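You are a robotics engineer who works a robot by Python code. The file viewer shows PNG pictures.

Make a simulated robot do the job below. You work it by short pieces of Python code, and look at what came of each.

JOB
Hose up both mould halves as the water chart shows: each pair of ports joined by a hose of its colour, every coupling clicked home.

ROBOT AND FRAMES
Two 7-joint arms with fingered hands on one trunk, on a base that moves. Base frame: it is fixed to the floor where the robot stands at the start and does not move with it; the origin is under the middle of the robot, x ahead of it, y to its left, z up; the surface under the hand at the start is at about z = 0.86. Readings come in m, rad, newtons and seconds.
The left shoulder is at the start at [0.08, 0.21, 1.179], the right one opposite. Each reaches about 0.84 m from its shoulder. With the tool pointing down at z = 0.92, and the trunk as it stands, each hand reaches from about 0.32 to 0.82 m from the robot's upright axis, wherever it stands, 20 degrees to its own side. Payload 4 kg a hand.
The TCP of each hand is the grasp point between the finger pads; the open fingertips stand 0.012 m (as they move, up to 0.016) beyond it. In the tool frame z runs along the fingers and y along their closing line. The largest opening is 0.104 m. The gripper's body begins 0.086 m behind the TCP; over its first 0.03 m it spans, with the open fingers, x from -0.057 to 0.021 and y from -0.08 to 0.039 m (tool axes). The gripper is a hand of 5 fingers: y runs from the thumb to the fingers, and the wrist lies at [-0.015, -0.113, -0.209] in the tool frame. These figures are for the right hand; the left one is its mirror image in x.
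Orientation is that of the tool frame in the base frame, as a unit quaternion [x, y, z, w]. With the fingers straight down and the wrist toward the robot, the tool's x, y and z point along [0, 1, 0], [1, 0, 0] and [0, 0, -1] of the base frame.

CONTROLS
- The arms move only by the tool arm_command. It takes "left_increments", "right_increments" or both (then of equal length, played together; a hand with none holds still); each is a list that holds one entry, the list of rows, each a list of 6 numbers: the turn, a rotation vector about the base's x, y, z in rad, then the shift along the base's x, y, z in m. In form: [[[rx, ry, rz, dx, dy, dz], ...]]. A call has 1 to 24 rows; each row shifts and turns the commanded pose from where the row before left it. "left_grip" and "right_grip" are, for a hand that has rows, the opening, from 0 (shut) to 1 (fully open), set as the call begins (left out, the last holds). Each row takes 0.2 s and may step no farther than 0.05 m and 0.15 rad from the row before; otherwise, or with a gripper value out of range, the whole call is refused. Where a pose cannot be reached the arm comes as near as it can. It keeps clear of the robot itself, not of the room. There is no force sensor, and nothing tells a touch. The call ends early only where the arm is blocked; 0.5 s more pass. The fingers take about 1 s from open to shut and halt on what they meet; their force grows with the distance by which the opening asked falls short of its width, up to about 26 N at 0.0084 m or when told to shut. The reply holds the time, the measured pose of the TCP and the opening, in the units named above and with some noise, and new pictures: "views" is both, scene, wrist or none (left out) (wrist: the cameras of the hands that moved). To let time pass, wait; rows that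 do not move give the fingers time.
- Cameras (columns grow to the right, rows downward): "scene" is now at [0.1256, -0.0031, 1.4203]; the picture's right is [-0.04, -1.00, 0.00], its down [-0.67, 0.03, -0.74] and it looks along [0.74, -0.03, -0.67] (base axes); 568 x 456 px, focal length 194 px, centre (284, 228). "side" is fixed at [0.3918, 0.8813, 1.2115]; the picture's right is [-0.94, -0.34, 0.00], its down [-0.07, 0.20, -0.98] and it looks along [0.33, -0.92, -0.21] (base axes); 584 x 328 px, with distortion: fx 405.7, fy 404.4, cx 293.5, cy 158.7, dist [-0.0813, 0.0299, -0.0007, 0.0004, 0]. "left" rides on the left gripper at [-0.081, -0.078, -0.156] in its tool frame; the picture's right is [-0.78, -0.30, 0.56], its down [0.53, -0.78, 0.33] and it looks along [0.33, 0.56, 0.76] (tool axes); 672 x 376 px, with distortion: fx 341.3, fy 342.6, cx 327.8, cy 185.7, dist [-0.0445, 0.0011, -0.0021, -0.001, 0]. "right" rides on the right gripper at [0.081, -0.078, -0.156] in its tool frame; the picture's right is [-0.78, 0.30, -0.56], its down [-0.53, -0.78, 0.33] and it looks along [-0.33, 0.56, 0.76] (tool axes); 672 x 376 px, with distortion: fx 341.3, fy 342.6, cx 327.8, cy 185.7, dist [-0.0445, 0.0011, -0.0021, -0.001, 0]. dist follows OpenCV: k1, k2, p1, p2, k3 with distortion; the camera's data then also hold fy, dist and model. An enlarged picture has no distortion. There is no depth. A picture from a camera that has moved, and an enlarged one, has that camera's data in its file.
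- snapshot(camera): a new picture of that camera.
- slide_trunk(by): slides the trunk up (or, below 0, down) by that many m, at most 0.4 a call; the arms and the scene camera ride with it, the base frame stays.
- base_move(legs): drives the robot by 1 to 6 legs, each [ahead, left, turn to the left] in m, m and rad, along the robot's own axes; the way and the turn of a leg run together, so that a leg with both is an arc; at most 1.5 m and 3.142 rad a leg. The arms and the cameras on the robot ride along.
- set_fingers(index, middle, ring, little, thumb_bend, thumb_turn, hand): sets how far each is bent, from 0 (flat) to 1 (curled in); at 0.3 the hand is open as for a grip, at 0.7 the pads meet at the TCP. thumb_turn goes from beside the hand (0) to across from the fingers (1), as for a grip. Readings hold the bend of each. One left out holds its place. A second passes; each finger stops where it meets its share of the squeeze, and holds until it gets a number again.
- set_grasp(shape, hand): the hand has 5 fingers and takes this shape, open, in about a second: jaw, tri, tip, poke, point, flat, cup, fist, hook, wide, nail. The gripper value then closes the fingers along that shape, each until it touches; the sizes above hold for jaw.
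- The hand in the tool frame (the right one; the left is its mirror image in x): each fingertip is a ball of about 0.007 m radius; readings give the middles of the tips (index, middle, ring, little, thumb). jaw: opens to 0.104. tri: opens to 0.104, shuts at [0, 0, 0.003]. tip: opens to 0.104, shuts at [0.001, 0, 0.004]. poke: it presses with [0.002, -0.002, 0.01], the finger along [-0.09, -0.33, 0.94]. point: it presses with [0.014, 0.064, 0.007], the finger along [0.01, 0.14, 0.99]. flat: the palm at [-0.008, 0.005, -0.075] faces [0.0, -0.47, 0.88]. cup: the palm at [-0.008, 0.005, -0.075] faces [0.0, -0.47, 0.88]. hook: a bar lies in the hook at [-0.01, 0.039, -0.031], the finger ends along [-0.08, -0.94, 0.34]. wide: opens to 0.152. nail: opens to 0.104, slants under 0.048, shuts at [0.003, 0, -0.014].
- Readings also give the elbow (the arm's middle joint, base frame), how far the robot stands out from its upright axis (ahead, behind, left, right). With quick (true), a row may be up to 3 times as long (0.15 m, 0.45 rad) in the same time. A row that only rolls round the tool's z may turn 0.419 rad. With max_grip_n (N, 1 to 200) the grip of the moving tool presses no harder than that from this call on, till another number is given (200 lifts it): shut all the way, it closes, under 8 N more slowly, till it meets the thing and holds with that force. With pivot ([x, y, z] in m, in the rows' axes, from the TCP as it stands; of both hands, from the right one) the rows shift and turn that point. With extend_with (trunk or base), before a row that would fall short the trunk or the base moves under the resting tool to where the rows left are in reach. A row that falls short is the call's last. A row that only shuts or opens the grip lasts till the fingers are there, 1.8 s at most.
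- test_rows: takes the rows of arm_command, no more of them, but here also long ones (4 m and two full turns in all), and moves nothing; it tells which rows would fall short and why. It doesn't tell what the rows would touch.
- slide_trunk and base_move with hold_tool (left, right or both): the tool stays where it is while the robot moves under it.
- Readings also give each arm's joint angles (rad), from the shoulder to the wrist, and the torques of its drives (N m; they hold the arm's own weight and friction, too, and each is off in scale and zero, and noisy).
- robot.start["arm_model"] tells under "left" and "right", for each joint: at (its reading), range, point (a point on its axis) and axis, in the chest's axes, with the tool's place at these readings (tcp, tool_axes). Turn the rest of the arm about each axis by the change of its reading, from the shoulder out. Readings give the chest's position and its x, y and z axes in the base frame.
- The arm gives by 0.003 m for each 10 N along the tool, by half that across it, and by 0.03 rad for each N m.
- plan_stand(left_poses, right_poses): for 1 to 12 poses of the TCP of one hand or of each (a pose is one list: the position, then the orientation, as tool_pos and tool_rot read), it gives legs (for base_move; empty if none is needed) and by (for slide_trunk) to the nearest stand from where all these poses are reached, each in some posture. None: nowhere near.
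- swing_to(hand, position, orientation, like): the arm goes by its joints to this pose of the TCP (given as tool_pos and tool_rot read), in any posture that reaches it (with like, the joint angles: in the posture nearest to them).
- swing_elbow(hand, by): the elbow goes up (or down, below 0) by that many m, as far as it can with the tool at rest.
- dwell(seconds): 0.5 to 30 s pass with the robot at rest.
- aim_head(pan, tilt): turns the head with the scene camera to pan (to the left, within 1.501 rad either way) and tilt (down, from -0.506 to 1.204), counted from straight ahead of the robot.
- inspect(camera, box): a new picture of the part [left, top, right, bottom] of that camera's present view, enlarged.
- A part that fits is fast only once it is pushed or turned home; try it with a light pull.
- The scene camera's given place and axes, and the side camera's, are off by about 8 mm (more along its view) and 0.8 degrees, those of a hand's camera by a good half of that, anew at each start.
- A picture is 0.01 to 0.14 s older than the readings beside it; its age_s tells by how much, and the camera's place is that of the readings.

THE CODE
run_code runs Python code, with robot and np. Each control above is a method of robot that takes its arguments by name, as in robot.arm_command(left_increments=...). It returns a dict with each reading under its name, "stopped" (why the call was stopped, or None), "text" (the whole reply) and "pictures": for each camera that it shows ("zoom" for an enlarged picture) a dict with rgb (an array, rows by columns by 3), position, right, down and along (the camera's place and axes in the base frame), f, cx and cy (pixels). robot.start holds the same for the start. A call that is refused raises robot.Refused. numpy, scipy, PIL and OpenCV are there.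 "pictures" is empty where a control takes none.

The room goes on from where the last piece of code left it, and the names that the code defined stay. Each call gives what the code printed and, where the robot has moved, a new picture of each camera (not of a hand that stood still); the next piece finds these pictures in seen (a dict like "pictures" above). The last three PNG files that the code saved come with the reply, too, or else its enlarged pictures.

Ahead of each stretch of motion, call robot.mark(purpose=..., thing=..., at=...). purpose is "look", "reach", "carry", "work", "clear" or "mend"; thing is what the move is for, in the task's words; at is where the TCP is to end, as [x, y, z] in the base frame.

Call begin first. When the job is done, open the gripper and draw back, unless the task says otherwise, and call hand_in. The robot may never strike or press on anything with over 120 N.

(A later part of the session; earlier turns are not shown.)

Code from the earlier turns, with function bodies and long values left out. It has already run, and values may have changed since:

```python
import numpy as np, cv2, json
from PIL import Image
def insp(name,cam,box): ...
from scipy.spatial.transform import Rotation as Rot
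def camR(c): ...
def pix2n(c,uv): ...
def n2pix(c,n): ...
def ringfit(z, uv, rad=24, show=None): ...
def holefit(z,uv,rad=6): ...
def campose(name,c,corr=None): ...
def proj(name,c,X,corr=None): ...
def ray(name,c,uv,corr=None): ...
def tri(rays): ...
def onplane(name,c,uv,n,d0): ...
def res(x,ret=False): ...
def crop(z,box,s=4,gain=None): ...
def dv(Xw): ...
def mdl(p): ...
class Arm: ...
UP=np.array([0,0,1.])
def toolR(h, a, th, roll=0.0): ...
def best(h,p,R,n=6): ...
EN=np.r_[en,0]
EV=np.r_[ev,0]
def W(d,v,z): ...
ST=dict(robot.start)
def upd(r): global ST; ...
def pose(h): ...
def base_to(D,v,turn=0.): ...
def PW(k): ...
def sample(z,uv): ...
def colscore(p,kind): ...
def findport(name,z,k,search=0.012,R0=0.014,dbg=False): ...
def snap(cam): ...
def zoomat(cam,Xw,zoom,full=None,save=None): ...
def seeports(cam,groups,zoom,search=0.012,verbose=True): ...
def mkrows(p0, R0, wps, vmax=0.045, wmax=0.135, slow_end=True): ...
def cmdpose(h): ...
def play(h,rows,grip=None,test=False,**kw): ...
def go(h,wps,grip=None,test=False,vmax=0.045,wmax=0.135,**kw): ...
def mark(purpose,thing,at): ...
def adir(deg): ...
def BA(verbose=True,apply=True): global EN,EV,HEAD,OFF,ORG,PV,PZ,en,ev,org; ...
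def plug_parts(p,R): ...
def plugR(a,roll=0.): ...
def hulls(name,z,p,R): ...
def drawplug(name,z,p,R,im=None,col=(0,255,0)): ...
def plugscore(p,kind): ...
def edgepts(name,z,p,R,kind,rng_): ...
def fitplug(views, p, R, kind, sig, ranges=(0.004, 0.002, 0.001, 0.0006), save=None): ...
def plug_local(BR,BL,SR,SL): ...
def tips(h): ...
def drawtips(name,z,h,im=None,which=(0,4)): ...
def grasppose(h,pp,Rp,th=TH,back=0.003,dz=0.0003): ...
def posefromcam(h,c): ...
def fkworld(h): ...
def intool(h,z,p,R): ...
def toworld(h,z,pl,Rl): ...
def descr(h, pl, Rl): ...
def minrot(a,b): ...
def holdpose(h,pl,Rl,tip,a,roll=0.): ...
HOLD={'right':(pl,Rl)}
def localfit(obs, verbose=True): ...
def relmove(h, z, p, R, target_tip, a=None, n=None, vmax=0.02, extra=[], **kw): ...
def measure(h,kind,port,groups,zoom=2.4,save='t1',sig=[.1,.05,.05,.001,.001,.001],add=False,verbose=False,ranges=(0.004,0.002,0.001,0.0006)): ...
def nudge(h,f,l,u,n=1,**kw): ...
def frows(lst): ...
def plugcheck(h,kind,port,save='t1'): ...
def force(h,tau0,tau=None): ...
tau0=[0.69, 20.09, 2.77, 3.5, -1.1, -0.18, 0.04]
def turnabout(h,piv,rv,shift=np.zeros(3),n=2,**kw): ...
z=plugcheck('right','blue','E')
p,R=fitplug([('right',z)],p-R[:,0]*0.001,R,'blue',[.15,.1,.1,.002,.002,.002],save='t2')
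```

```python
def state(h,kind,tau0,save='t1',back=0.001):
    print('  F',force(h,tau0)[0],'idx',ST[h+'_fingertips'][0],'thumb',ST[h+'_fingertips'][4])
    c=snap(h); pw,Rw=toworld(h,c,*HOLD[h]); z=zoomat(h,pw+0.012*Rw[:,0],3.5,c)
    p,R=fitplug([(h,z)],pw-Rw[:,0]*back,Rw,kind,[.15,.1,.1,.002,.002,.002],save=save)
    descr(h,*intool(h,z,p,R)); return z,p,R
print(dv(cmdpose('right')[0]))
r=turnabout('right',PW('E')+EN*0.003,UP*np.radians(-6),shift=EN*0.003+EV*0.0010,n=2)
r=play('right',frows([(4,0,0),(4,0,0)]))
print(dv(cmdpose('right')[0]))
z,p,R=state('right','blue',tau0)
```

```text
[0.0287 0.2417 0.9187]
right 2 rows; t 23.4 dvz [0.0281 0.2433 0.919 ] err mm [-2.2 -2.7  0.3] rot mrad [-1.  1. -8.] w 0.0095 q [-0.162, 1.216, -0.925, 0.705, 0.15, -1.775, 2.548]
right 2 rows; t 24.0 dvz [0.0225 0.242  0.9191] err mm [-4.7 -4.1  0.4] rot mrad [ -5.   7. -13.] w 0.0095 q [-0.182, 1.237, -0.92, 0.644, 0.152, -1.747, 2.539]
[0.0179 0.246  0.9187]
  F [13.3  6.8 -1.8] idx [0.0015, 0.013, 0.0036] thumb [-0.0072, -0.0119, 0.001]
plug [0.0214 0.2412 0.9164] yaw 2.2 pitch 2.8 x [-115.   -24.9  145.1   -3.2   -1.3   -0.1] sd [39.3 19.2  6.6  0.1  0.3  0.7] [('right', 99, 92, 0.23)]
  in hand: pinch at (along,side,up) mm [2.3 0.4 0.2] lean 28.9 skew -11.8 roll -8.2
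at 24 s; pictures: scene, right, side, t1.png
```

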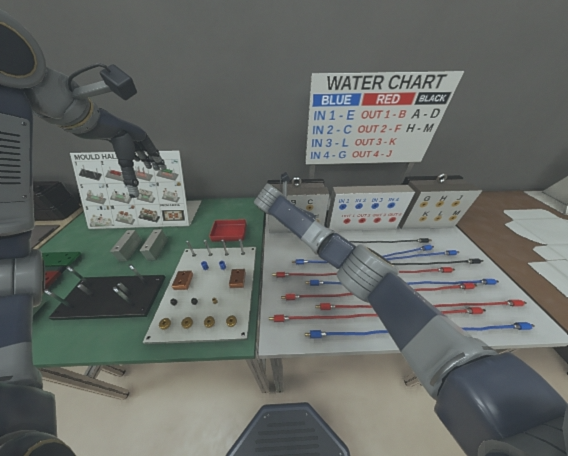

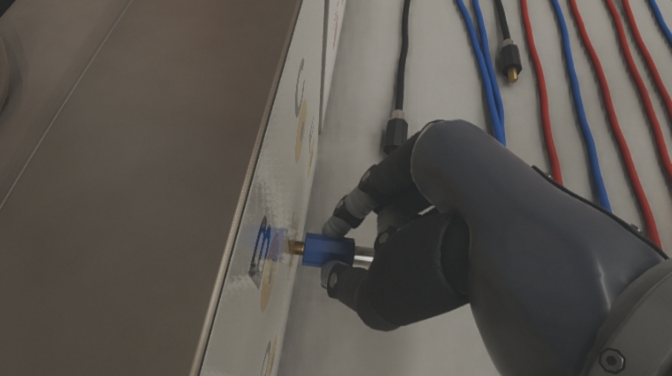

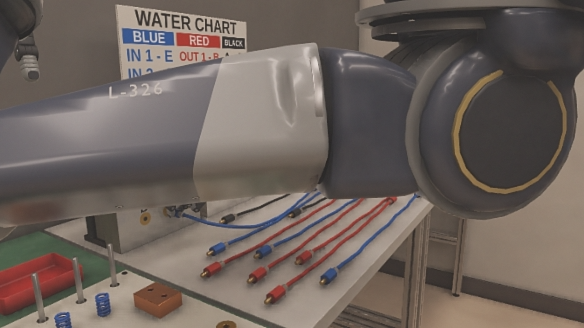

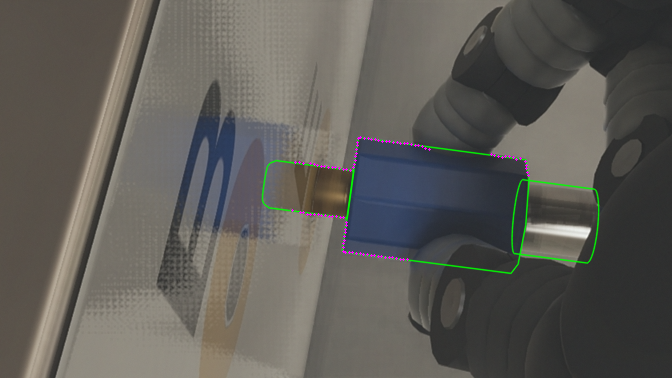

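```python
print(r['text'])
z1=zoomat('right',pose('right')[0],2.0); z2=zoomat('side',pose('right')[0],5); z3=zoomat('scene',pose('right')[0],5)
Image.fromarray(np.hstack([np.pad(i['rgb'],((0,456-i['rgb'].shape[0]),(0,0),(0,0))) for i in (z1,z2,z3)])).save('t1.png')
```

```text
time_s: 24.0
left_tool_pos: [0.8244, 0.5896, 1.2121]
left_tool_rot: [0.778, 0.629, 0.0, 0.0]
left_grip_width: 0.1036
left_shape: jaw
left_bend: [0.3, 0.3, 0.3, 0.3, 0.3, 0.97]
left_fingertips: [[-0.0063, 0.058, 0.0025], [0.0112, 0.0583, 0.0037], [0.0284, 0.0604, -0.0005], [0.0432, 0.0572, -0.0188], [0.0, -0.0588, 0.0017]]
left_joint angles: [0.707, 1.588, -0.567, 1.485, 1.007, -2.016, 0.414]
left_joint torques: [0.67, 16.23, 3.03, 0.55, -0.5, 0.87, 0.0]
left_elbow: [0.636, 0.7663, 1.1666]
right_tool_pos: [0.905, 0.2028, 0.9191]
right_tool_rot: [0.943, -0.2, 0.267, -0.013]
right_grip_width: 0.0095
right_shape: tip
right_bend: [0.64, 1.0, 1.0, 1.0, 0.65, 1.0]
right_fingertips: [[0.0015, 0.013, 0.0036], [-0.0091, -0.0017, -0.0578], [-0.0253, -0.0042, -0.0659], [-0.0371, -0.0042, -0.0703], [-0.0072, -0.0119, 0.001]]
right_joint angles: [-0.182, 1.237, -0.92, 0.644, 0.152, -1.747, 2.539]
right_joint torques: [-1.33, 25.15, 1.58, 4.92, -1.09, 3.29, 0.1]
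right_elbow: [0.5687, 0.1852, 1.0694]
right joints allow a turn about the tool's z of: [0.698, -4.538]
trunk travel left (down, up): [-0.554, 0.286]
robot x, y, heading: [0.2568, 0.4286, -0.21]
stands out: [0.693, 0.27, 0.488, 0.285]
chest position: [0.2572, 0.4281, 1.1797]
chest axes: [[0.9777, -0.2102, -0.0012], [0.2102, 0.9777, 0.0], [0.0012, -0.0003, 1.0]]
head pan, tilt: [-0.038, 0.731]
at 24 s; pictures: t1.png
```

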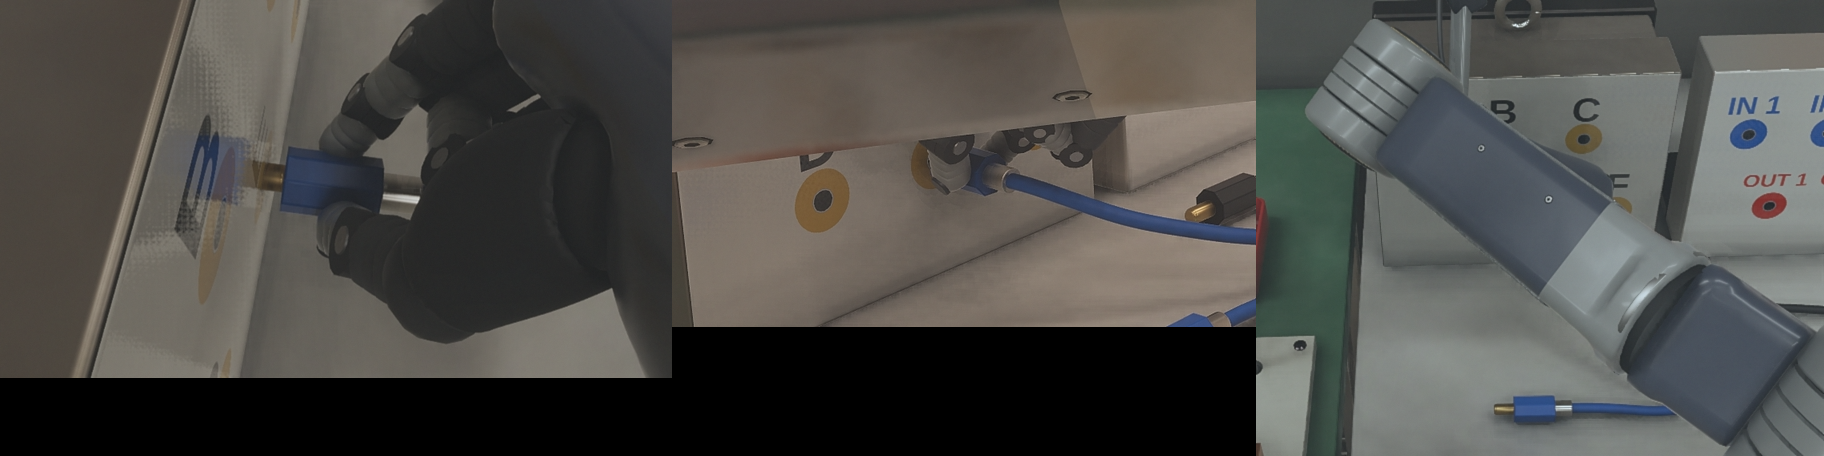

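```python
pc_,Rc=cmdpose('right'); pm,_=pose('right')
mark('mend','blue coupling in port E, fresh pinch',W(.033,.240,.919))
r=go('right',[(pm-EN*0.0015,Rc)])
Rn=Rot.from_rotvec(UP*np.radians(6)).as_matrix()@Rc
pn=W(.0331,.2402,.9188)
r=play('right',np.vstack([np.zeros((2,6)),mkrows(*cmdpose('right'),[(pn,Rn)],0.006,0.06)]),grip=0.27)
print(ST['right_joint torques'],ST['right_fingertips'])
c=snap('right'); z=zoomat('right',PW('E')-EN*0.012,3.5,c)
p,R=fitplug([('right',z)],PW('E')-EN*0.021,plugR(EN),'blue',[.15,.1,.1,.002,.002,.002],save='t1')
descr('right',*intool('right',z,p,R))
```

```text
right 1 rows; t 24.5 dvz [0.0226 0.2417 0.9199] err mm [ 1.4 -0.2  0.8] rot mrad [-5.  0. -9.] w 0.0095 q [-0.161, 1.222, -0.922, 0.693, 0.145, -1.765, 2.541]
right 4 rows; t 26.5 dvz [0.0336 0.2398 0.9209] err mm [-0.5 -0.4  2.1] rot mrad [-8. -0. -2.] w 0.0298 q [-0.066, 1.176, -0.988, 0.878, 0.176, -1.777, 2.482]
[0.65, 20.36, 2.93, 2.94, -1.01, -0.1, 0.03] [[0.0007, 0.0217, 0.004], [-0.009, -0.0038, -0.0468], [-0.0252, -0.0069, -0.0545], [-0.0367, -0.0078, -0.0617], [0.0004, -0.0215, 0.0034]]
plug [0.0213 0.2404 0.9178] yaw 2.4 pitch 2.0 x [ -9.4 -34.7  41.8  -0.8  -1.1   1.4] sd [26.  18.4  5.5  0.1  0.1  0.5] [('right', 141, 134, 0.2)]
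  in hand: pinch at (along,side,up) mm [-8.8 -0.5  1.2] lean 29.2 skew -5.2 roll -8.0
at 27 s; pictures: scene, right, side, t1.png
```

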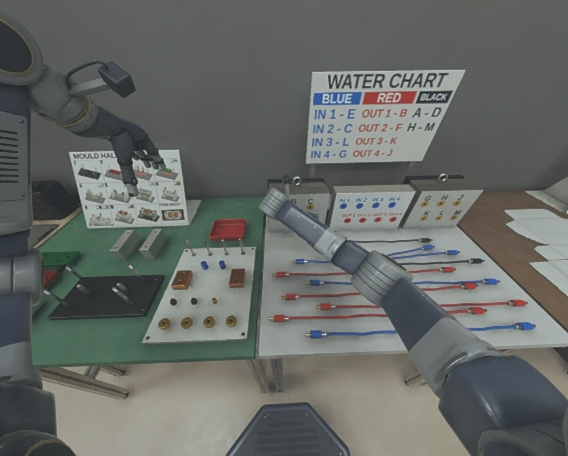

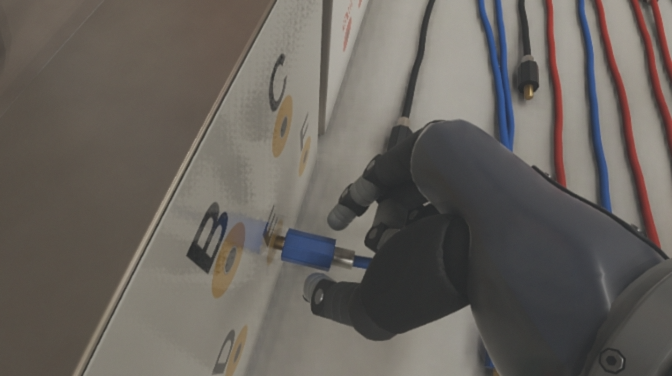

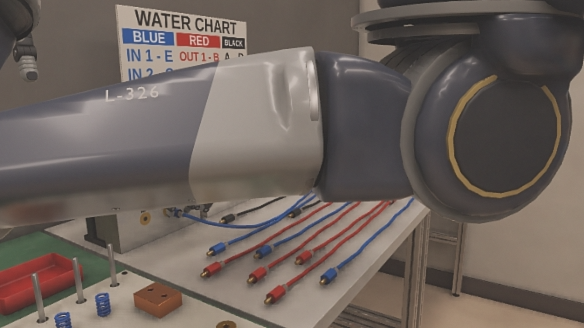

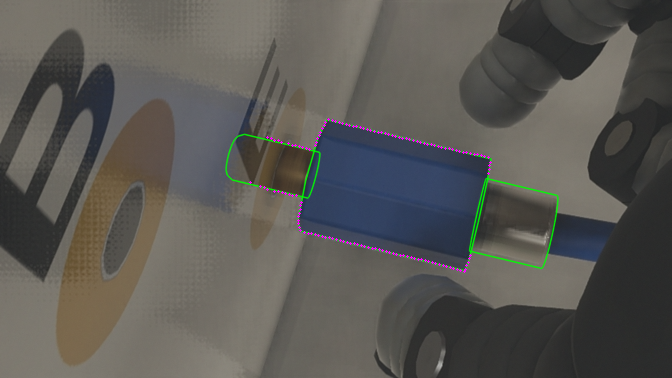

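```python
HOLD['right']=intool('right',z,p,R); tau0=ST['right_joint torques']
mark('work','blue coupling into port E',W(.025,.243,.919))
r=play('right',[[0]*6],grip=0.0)
z,p,R=state('right','blue',tau0,save='t1',back=0); HOLD['right']=intool('right',z,p,R)
r=play('right',frows([(2,1.8,0),(3,1,0),(3,0.5,0)]))
z,p,R=state('right','blue',tau0,save='t2')
```

```text
right 1 rows; t 28.0 dvz [0.0334 0.2402 0.9207] err mm [-0.3 -0.   1.9] rot mrad [-5. -3. -4.] w 0.0124 q [-0.068, 1.176, -0.986, 0.873, 0.176, -1.775, 2.484]
  F [-0.4  0.8 -0.4] idx [0.002, 0.0115, 0.0032] thumb [-0.0004, -0.0139, 0.0025]
plug [0.0214 0.241  0.9181] yaw 1.8 pitch 3.6 x [-51.  -28.4  -9.9  -0.3   0.4   0.6] sd [30.1 21.6  6.2  0.2  0.3  0.9] [('right', 103, 99, 0.19)]
  in hand: pinch at (along,side,up) mm [-8.5 -1.1  0.8] lean 27.5 skew -4.9 roll -10.8
right 3 rows; t 29.4 dvz [0.0274 0.2412 0.9218] err mm [-2.3 -2.3  3. ] rot mrad [-3. -3. -5.] w 0.0114 q [-0.086, 1.192, -0.977, 0.827, 0.18, -1.752, 2.475]
  F [11.7  4.6 -3.1] idx [0.0006, 0.0106, 0.0038] thumb [-0.0032, -0.0121, 0.0022]
plug [0.0207 0.2416 0.9175] yaw 2.5 pitch 7.1 x [-111.8  -63.1    8.2   -3.1   -0.3   -0.6] sd [23.2 27.5  5.3  0.2  0.2  0.6] [('right', 99, 95, 0.14)]
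  in hand: pinch at (along,side,up) mm [-4.3 -0.9  1.6] lean 24.1 skew -6.2 roll -16.8
at 29 s; pictures: scene, right, side, t1.png, t2.png
```

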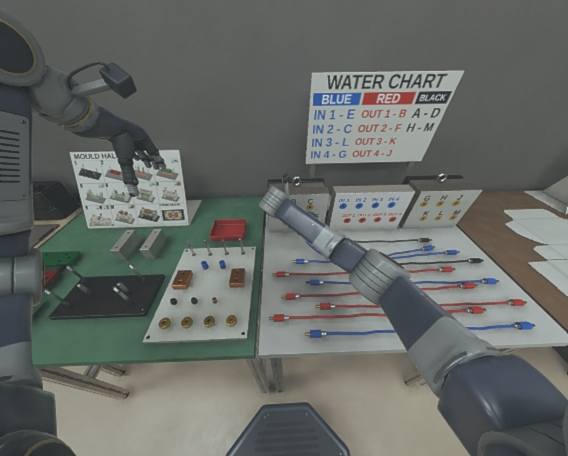

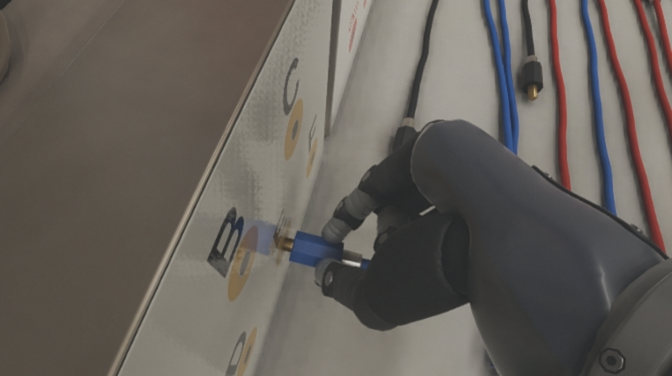

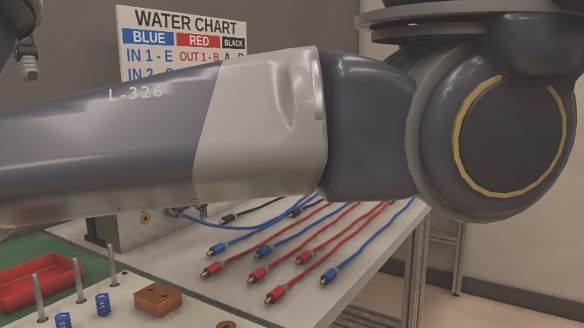

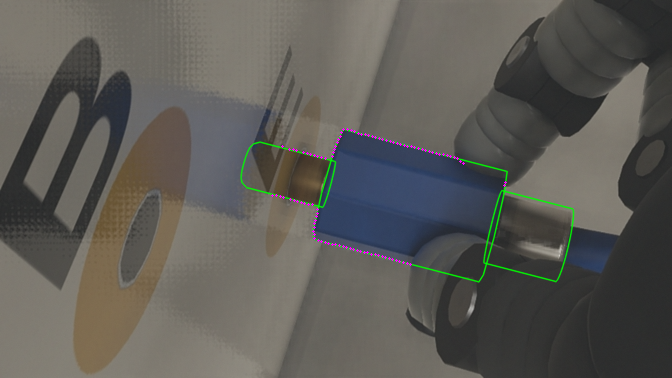

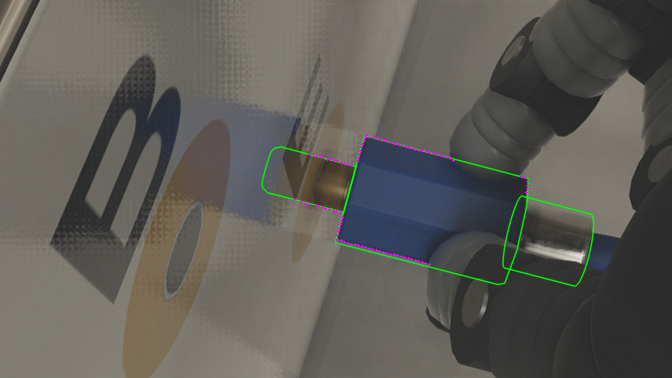

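```python
zd=zoomat('side',PW('E')-EN*0.02,6)
im=drawplug('side',zd,PW('E')-EN*0.0195,plugR(EN,np.radians(-8)))
im=drawplug('side',zd,p+EN*0.001,R,im,(255,255,0))
Image.fromarray(cv2.resize(np.vstack([zd['rgb'][80:270,150:450],im[80:270,150:450]]),None,fx=3.5,fy=3.5,interpolation=cv2.INTER_CUBIC)).save('t1.png')
zq=zoomat('right',PW('E')-EN*0.015,5); Image.fromarray(crop(zq,[0,0,672,378],2,(20,140))).save('t2.png')
print(r['text'])
```

```text
time_s: 29.4
left_tool_pos: [0.8243, 0.5897, 1.2128]
left_tool_rot: [0.778, 0.629, -0.001, 0.0]
left_grip_width: 0.1036
left_shape: jaw
left_bend: [0.3, 0.3, 0.3, 0.3, 0.3, 0.97]
left_fingertips: [[-0.0063, 0.058, 0.0025], [0.0112, 0.0583, 0.0037], [0.0284, 0.0604, -0.0005], [0.0432, 0.0572, -0.0188], [0.0, -0.0588, 0.0017]]
left_joint angles: [0.705, 1.595, -0.567, 1.478, 1.009, -2.016, 0.412]
left_joint torques: [1.09, 15.97, 3.15, 0.92, -0.48, 0.87, 0.01]
left_elbow: [0.6363, 0.7681, 1.1674]
right_tool_pos: [0.9001, 0.2031, 0.9218]
right_tool_rot: [0.951, -0.147, 0.27, -0.03]
right_grip_width: 0.0114
right_shape: tip
right_bend: [0.67, 1.0, 1.0, 1.0, 0.65, 1.0]
right_fingertips: [[0.0006, 0.0106, 0.0038], [-0.0078, -0.0026, -0.058], [-0.025, -0.0046, -0.0664], [-0.0367, -0.0055, -0.0713], [-0.0032, -0.0121, 0.0022]]
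right_joint angles: [-0.086, 1.192, -0.977, 0.827, 0.18, -1.752, 2.475]
right_joint torques: [-0.24, 21.85, 2.66, 3.52, -1.21, 2.61, 0.07]
right_elbow: [0.5592, 0.1555, 1.0557]
right joints allow a turn about the tool's z of: [0.873, -6.283]
trunk travel left (down, up): [-0.554, 0.286]
robot x, y, heading: [0.2568, 0.4286, -0.21]
stands out: [0.688, 0.27, 0.488, 0.28]
chest position: [0.2571, 0.4282, 1.1771]
chest axes: [[0.9776, -0.2103, -0.0011], [0.2103, 0.9776, -0.0004], [0.0012, 0.0002, 1.0]]
head pan, tilt: [-0.038, 0.731]
at 29 s; pictures: t1.png, t2.png
```

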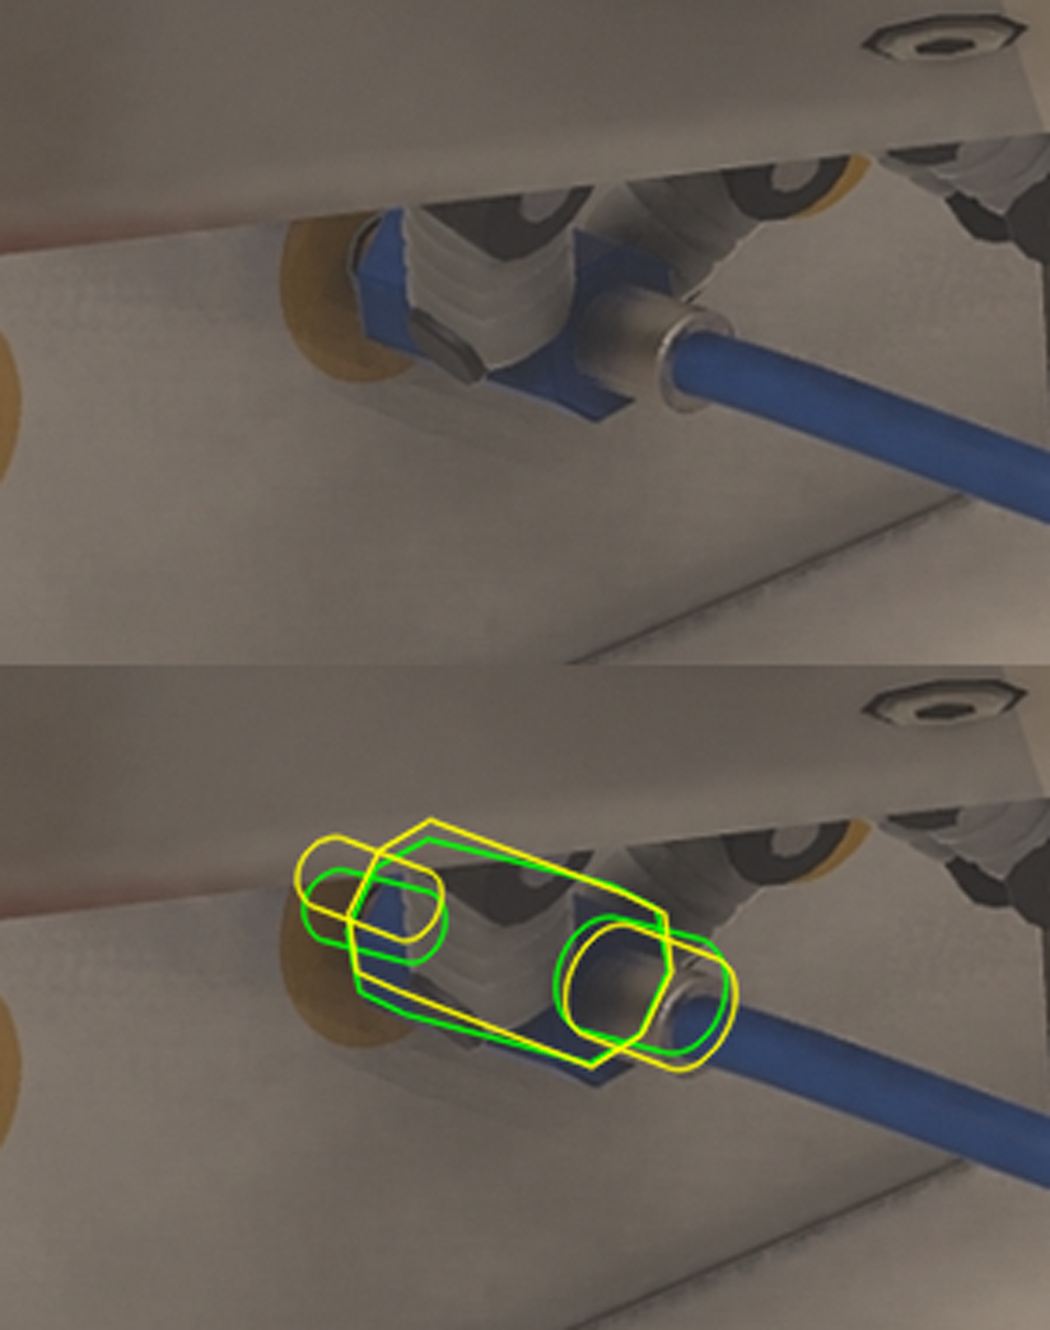

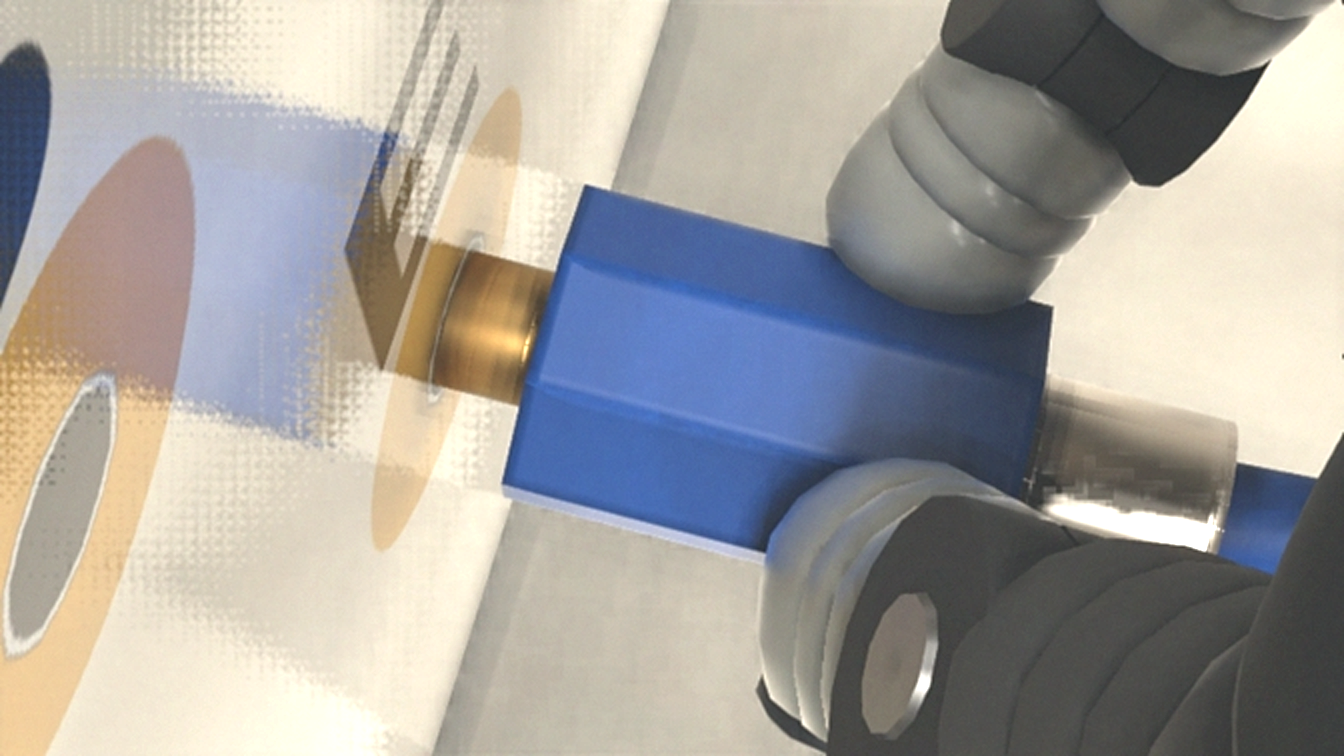

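```python
pc_,Rc=cmdpose('right')
mark('mend','blue coupling in port E, pinch on its ferrule',W(.0425,.239,.917))
r=play('right',frows([(-3,-2.5,0)]))
pn=W(.0430,.2392,.9152)
r=play('right',np.vstack([np.zeros((2,6)),mkrows(*cmdpose('right'),[(pn,Rc)],0.008,0.06)]),grip=0.25)
print(ST['right_joint torques'],ST['right_fingertips'])
c=snap('right'); z=zoomat('right',PW('E')-EN*0.025,3.2,c)
zd=zoomat('side',PW('E')-EN*0.02,6)
p,R=fitplug([('right',z)],PW('E')-EN*0.021,plugR(adir(2.4),np.radians(-8)),'blue',[.15,.05,.1,.002,.002,.001],save='t1')
descr('right',*intool('right',z,p,R))
im=drawtips('side',zd,'right',drawplug('side',zd,p,R))
Image.fromarray(cv2.resize(np.vstack([zd['rgb'][80:270,150:450],im[80:270,150:450]]),None,fx=3.5,fy=3.5,interpolation=cv2.INTER_CUBIC)).save('t2.png')
```

```text
right 1 rows; t 30.1 dvz [0.0291 0.2413 0.9218] err mm [-1.   0.3  3. ] rot mrad [ 0. -8. -4.] w 0.0108 q [-0.079, 1.185, -0.977, 0.845, 0.176, -1.758, 2.477]
right 4 rows; t 32.1 dvz [0.0428 0.2384 0.9147] err mm [ 0.2 -0.8 -0.5] rot mrad [-1. -6.  1.] w 0.0258 q [-0.044, 1.141, -0.986, 0.941, 0.161, -1.796, 2.492]
[0.63, 19.93, 3.05, 3.41, -1.04, -0.13, 0.03] [[0.0001, 0.0195, 0.0038], [-0.0086, -0.0021, -0.046], [-0.0247, -0.0072, -0.0549], [-0.0352, -0.0092, -0.0616], [0.0001, -0.0208, 0.0021]]
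plug [0.019  0.2408 0.9162] yaw 1.7 pitch 3.3 x [-73.4 -54.1 -22.5   1.5  -0.7  -0.3] sd [13.8 15.7  2.6  0.1  0.1  0.8] [('right', 141, 130, 0.11)]
  in hand: pinch at (along,side,up) mm [-18.4  -1.3  -2.9] lean 28.0 skew -4.6 roll -19.8
at 32 s; pictures: scene, right, side, t1.png, t2.png
```

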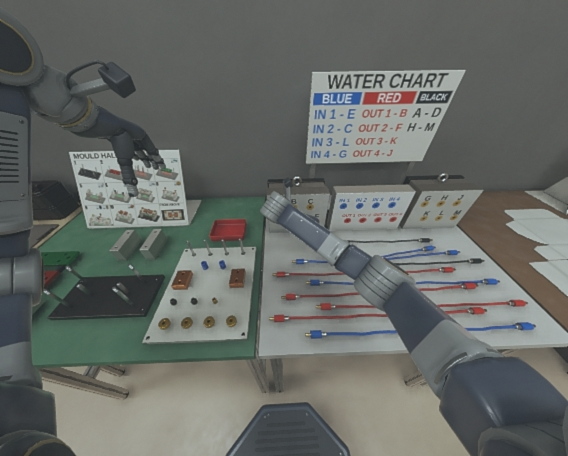

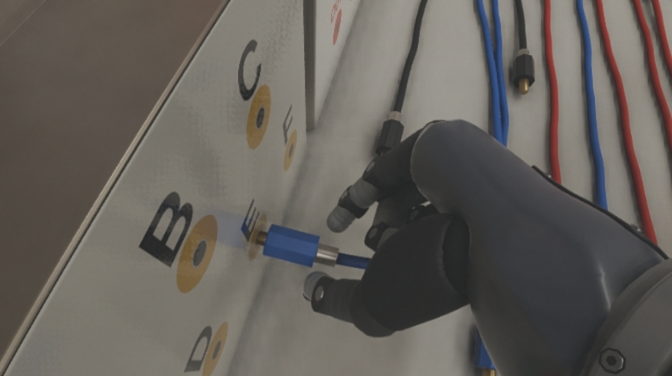

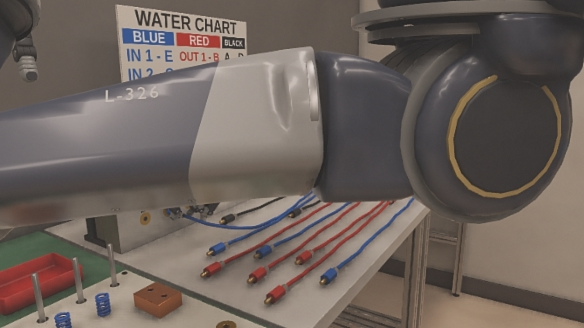

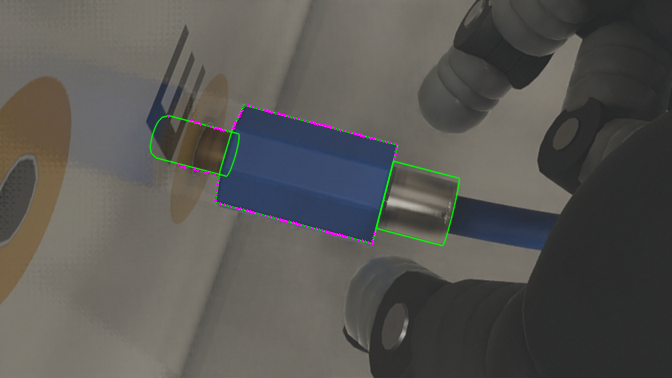

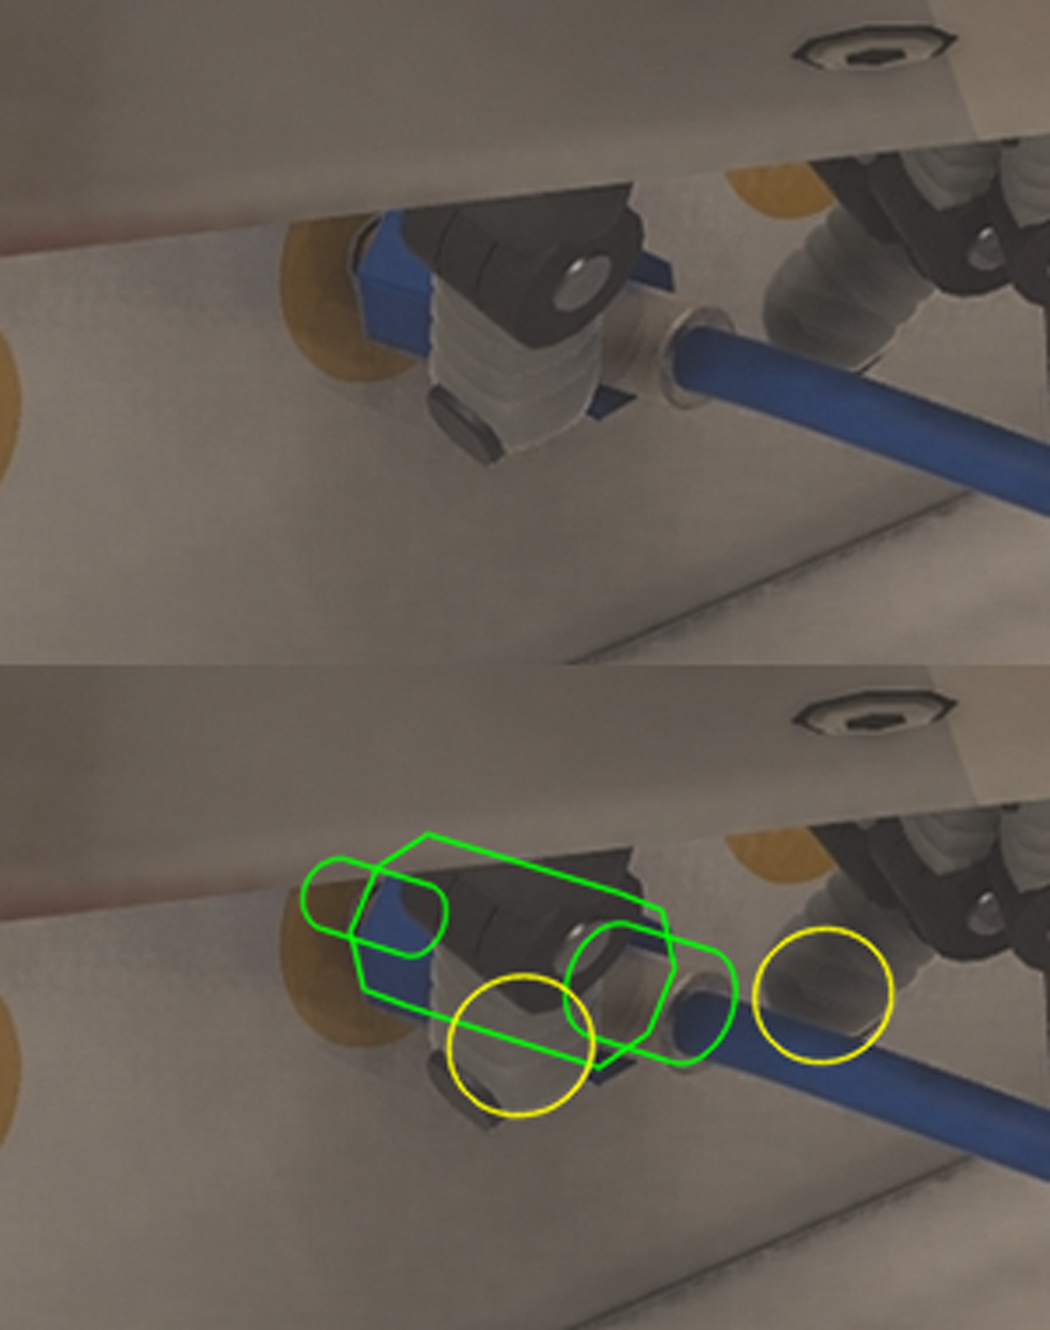

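```python
HOLD['right']=intool('right',z,p,R); tau0=ST['right_joint torques']
mark('work','blue coupling into port E',W(.036,.242,.917))
r=play('right',frows([(-0.7,0.5,0.7)]),grip=0.0)
z,p,R=state('right','blue',tau0,save='t1',back=-0.0005); HOLD['right']=intool('right',z,p,R)
r=play('right',frows([(2,1.8,1.0),(3,1,0.3),(3,0.5,0)]))
z,p,R=state('right','blue',tau0,save='t2')
```

```text
right 1 rows; t 32.7 dvz [0.0437 0.2414 0.9153] err mm [-0.   1.7 -0.6] rot mrad [-0. -6. -1.] w 0.0145 q [-0.047, 1.141, -0.984, 0.941, 0.161, -1.799, 2.494]
  F [ 0.6 -0.2 -0.8] idx [0.001, 0.0151, 0.0042] thumb [0.0002, -0.0138, 0.0036]
plug [0.0209 0.24   0.9166] yaw 1.7 pitch 2.9 x [-16.9   4.7   1.5   0.2  -2.5  -0.6] sd [11.9 32.9  3.   0.2  0.1  0.7] [('right', 140, 129, 0.13)]
  in hand: pinch at (along,side,up) mm [-19.2   0.9  -2.4] lean 28.3 skew -4.6 roll -20.7
right 3 rows; t 34.2 dvz [0.0404 0.2419 0.9168] err mm [-4.7 -1.1 -0.4] rot mrad [ 1.  5. -6.] w 0.0041 q [-0.07, 1.161, -0.976, 0.887, 0.168, -1.785, 2.487]
  F [15.2  2.7  0.8] idx [0.0013, 0.011, 0.0038] thumb [-0.0027, -0.0078, 0.0028]
plug [0.0214 0.24   0.917 ] yaw 2.9 pitch 2.1 x [-18.   -0.5  27.9  -2.   -1.5  -0.6] sd [11.7 34.5  2.9  0.2  0.   0.7] [('right', 137, 119, 0.13)]
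  in hand: pinch at (along,side,up) mm [-16.1   2.8  -1.7] lean 28.8 skew -6.1 roll -21.7
at 34 s; pictures: scene, right, side, t1.png, t2.png
```

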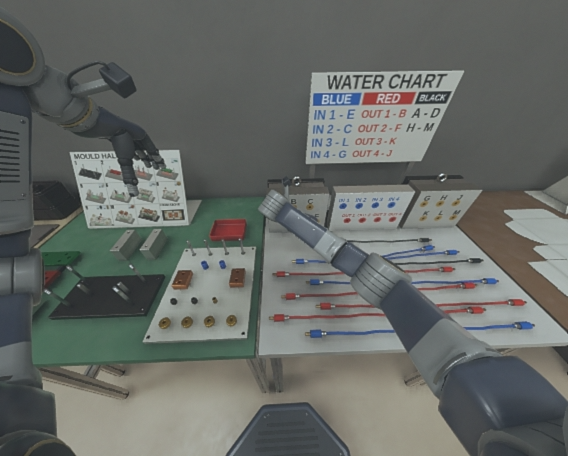

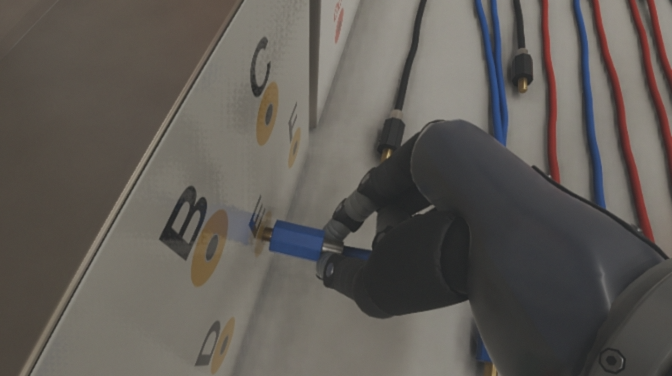

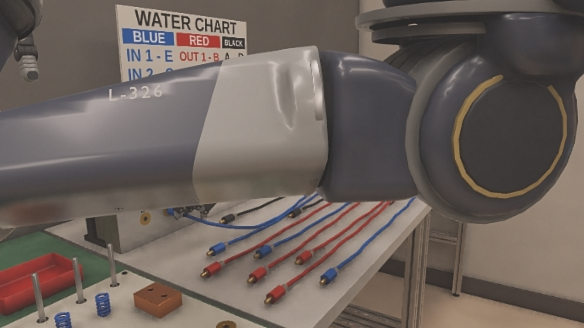

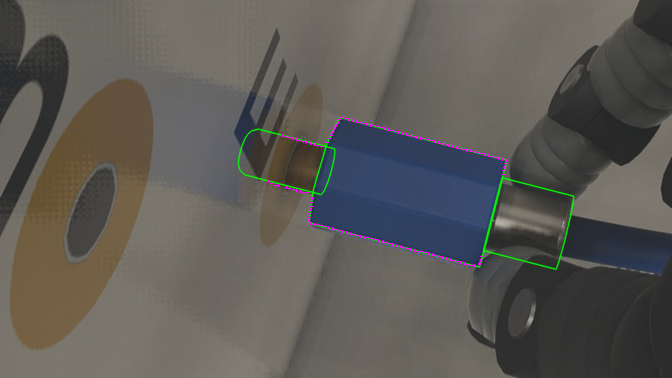

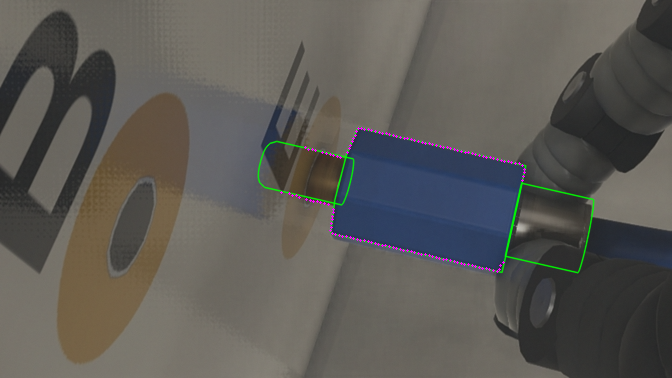

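```python
HOLD['right']=intool('right',z,p,R)
r=play('right',frows([(1.5,2.5,0.3),(3,1,0.2)]))
z,p,R=state('right','blue',tau0,save='t2',back=0)
```

```text
right 2 rows; t 35.0 dvz [0.0385 0.2432 0.9159] err mm [-7.3 -3.3 -1.8] rot mrad [ -1.   9. -13.] w 0.0037 q [-0.087, 1.169, -0.97, 0.853, 0.171, -1.777, 2.485]
  F [25.1  6.2 -0.7] idx [0.0013, 0.011, 0.0038] thumb [-0.0036, -0.0068, 0.0025]
plug [0.0196 0.2409 0.9165] yaw 2.6 pitch 3.1 x [ 63.7 -22.3  -4.1  -0.9  -0.5   0.5] sd [20.7 29.7  3.1  0.1  0.1  0.5] [('right', 136, 124, 0.09)]
  in hand: pinch at (along,side,up) mm [-15.3   3.2  -2.1] lean 27.6 skew -6.3 roll -18.0
at 35 s; pictures: scene, side, t2.png
```

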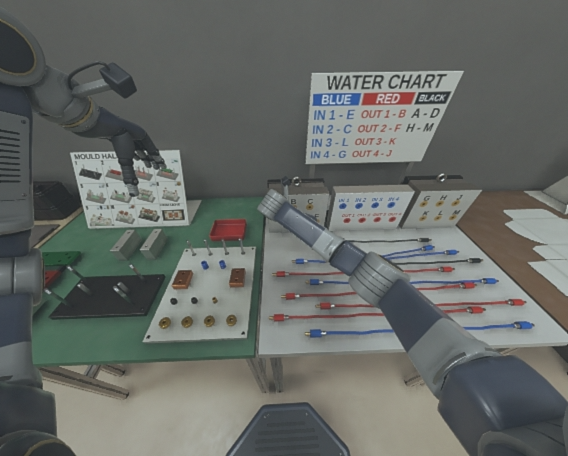

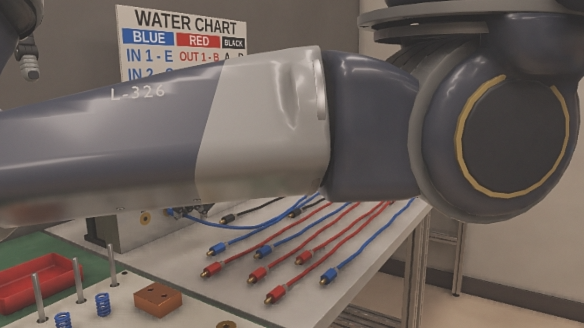

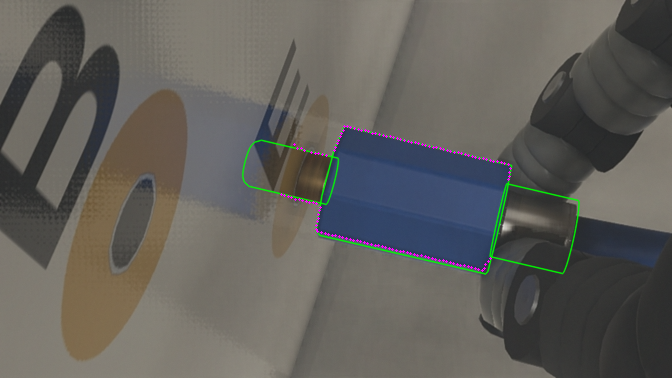

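```python
HOLD['right']=intool('right',z,p,R)
r=play('right',frows([(-5.5,-1.0,1.5),(0,0,1.5)]))
z,p,R=state('right','blue',tau0,save='t1',back=0)
zd=zoomat('side',PW('E')-EN*0.02,6)
im=drawplug('side',zd,PW('E')-EN*0.0185-UP*0.001,plugR(EN,np.radians(-12)))
Image.fromarray(cv2.resize(np.vstack([zd['rgb'][80:270,150:450],im[80:270,150:450]]),None,fx=3,fy=3,interpolation=cv2.INTER_CUBIC)).save('t2.png')
```

```text
right 2 rows; t 36.0 dvz [0.0391 0.2437 0.9192] err mm [-2.4 -1.8 -1.5] rot mrad [ -1.   1. -11.] w 0.0037 q [-0.073, 1.162, -0.97, 0.892, 0.164, -1.794, 2.487]
  F [10.1  4.5  1.5] idx [0.0013, 0.011, 0.0038] thumb [-0.0034, -0.007, 0.0034]
plug [0.02   0.2413 0.919 ] yaw 3.3 pitch 2.5 x [25.9 16.5 10.4  1.1  0.3 -0.8] sd [24.3 16.   2.6  0.1  0.2  0.8] [('right', 131, 120, 0.08)]
  in hand: pinch at (along,side,up) mm [-16.4   3.   -1.6] lean 28.6 skew -6.6 roll -16.6
at 36 s; pictures: scene, side, t1.png, t2.png
```

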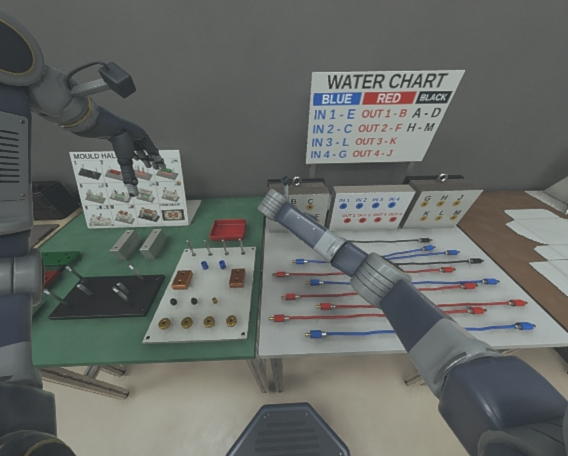

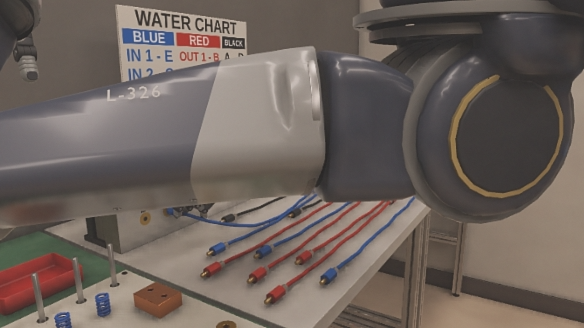

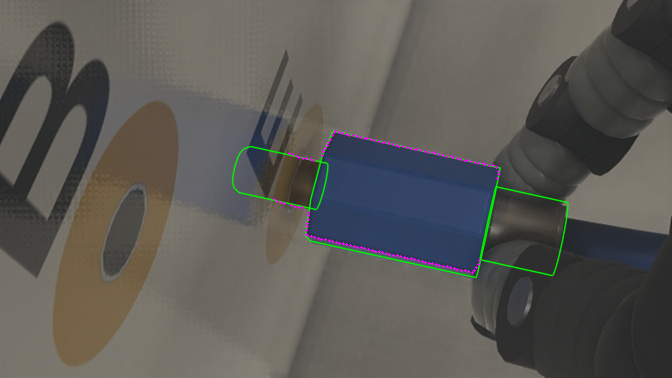

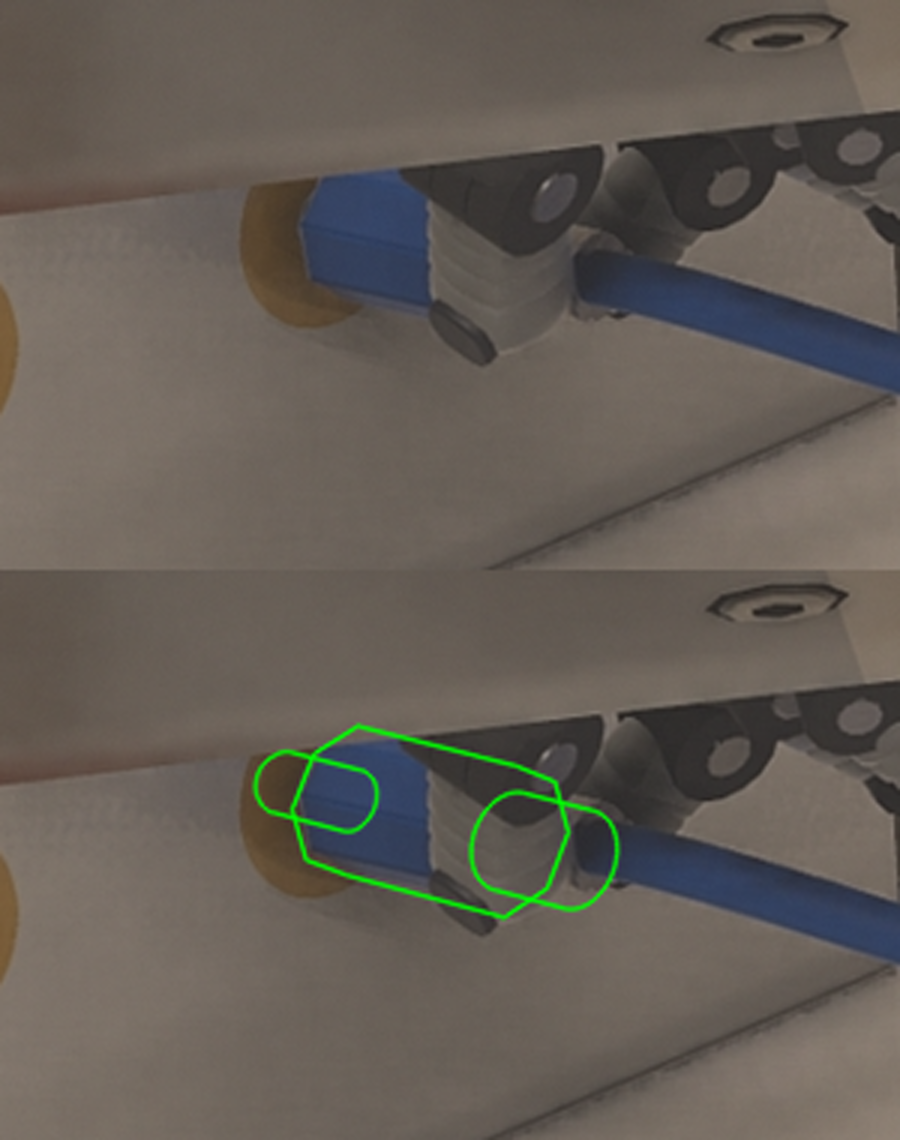

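```python
print(ST['right_bend'])
r=upd(robot.set_fingers(thumb_bend=0.58,hand='right'))
print(ST['right_bend'],dv(pose('right')[0]))
z,p,R=state('right','blue',tau0,save='t1',back=0)
zd=zoomat('side',PW('E')-EN*0.02,6)
im=drawplug('side',zd,PW('E')-EN*0.0185-UP*0.001,plugR(EN,np.radians(-12)))
Image.fromarray(cv2.resize(np.vstack([zd['rgb'][80:270,150:450],im[80:270,150:450]]),None,fx=3,fy=3,interpolation=cv2.INTER_CUBIC)).save('t2.png')
```

```text
[0.65, 1.0, 1.0, 1.0, 0.69, 1.0]
[0.62, 1.0, 1.0, 1.0, 0.58, 1.0] [0.0383 0.2456 0.9201]
  F [8.5 2.  0.3] idx [-0.0003, 0.0137, 0.0046] thumb [-0.0043, -0.0236, 0.0017]
plug [0.0201 0.2419 0.9192] yaw 1.8 pitch 2.9 x [ 37.1  16.7 -19.5   0.5  -0.8  -2. ] sd [25.3 17.   2.8  0.1  0.2  0.9] [('right', 131, 122, 0.09)]
  in hand: pinch at (along,side,up) mm [-15.8   3.6  -0.5] lean 28.1 skew -5.0 roll -16.0
at 37 s; pictures: scene, right, side, t1.png, t2.png
```

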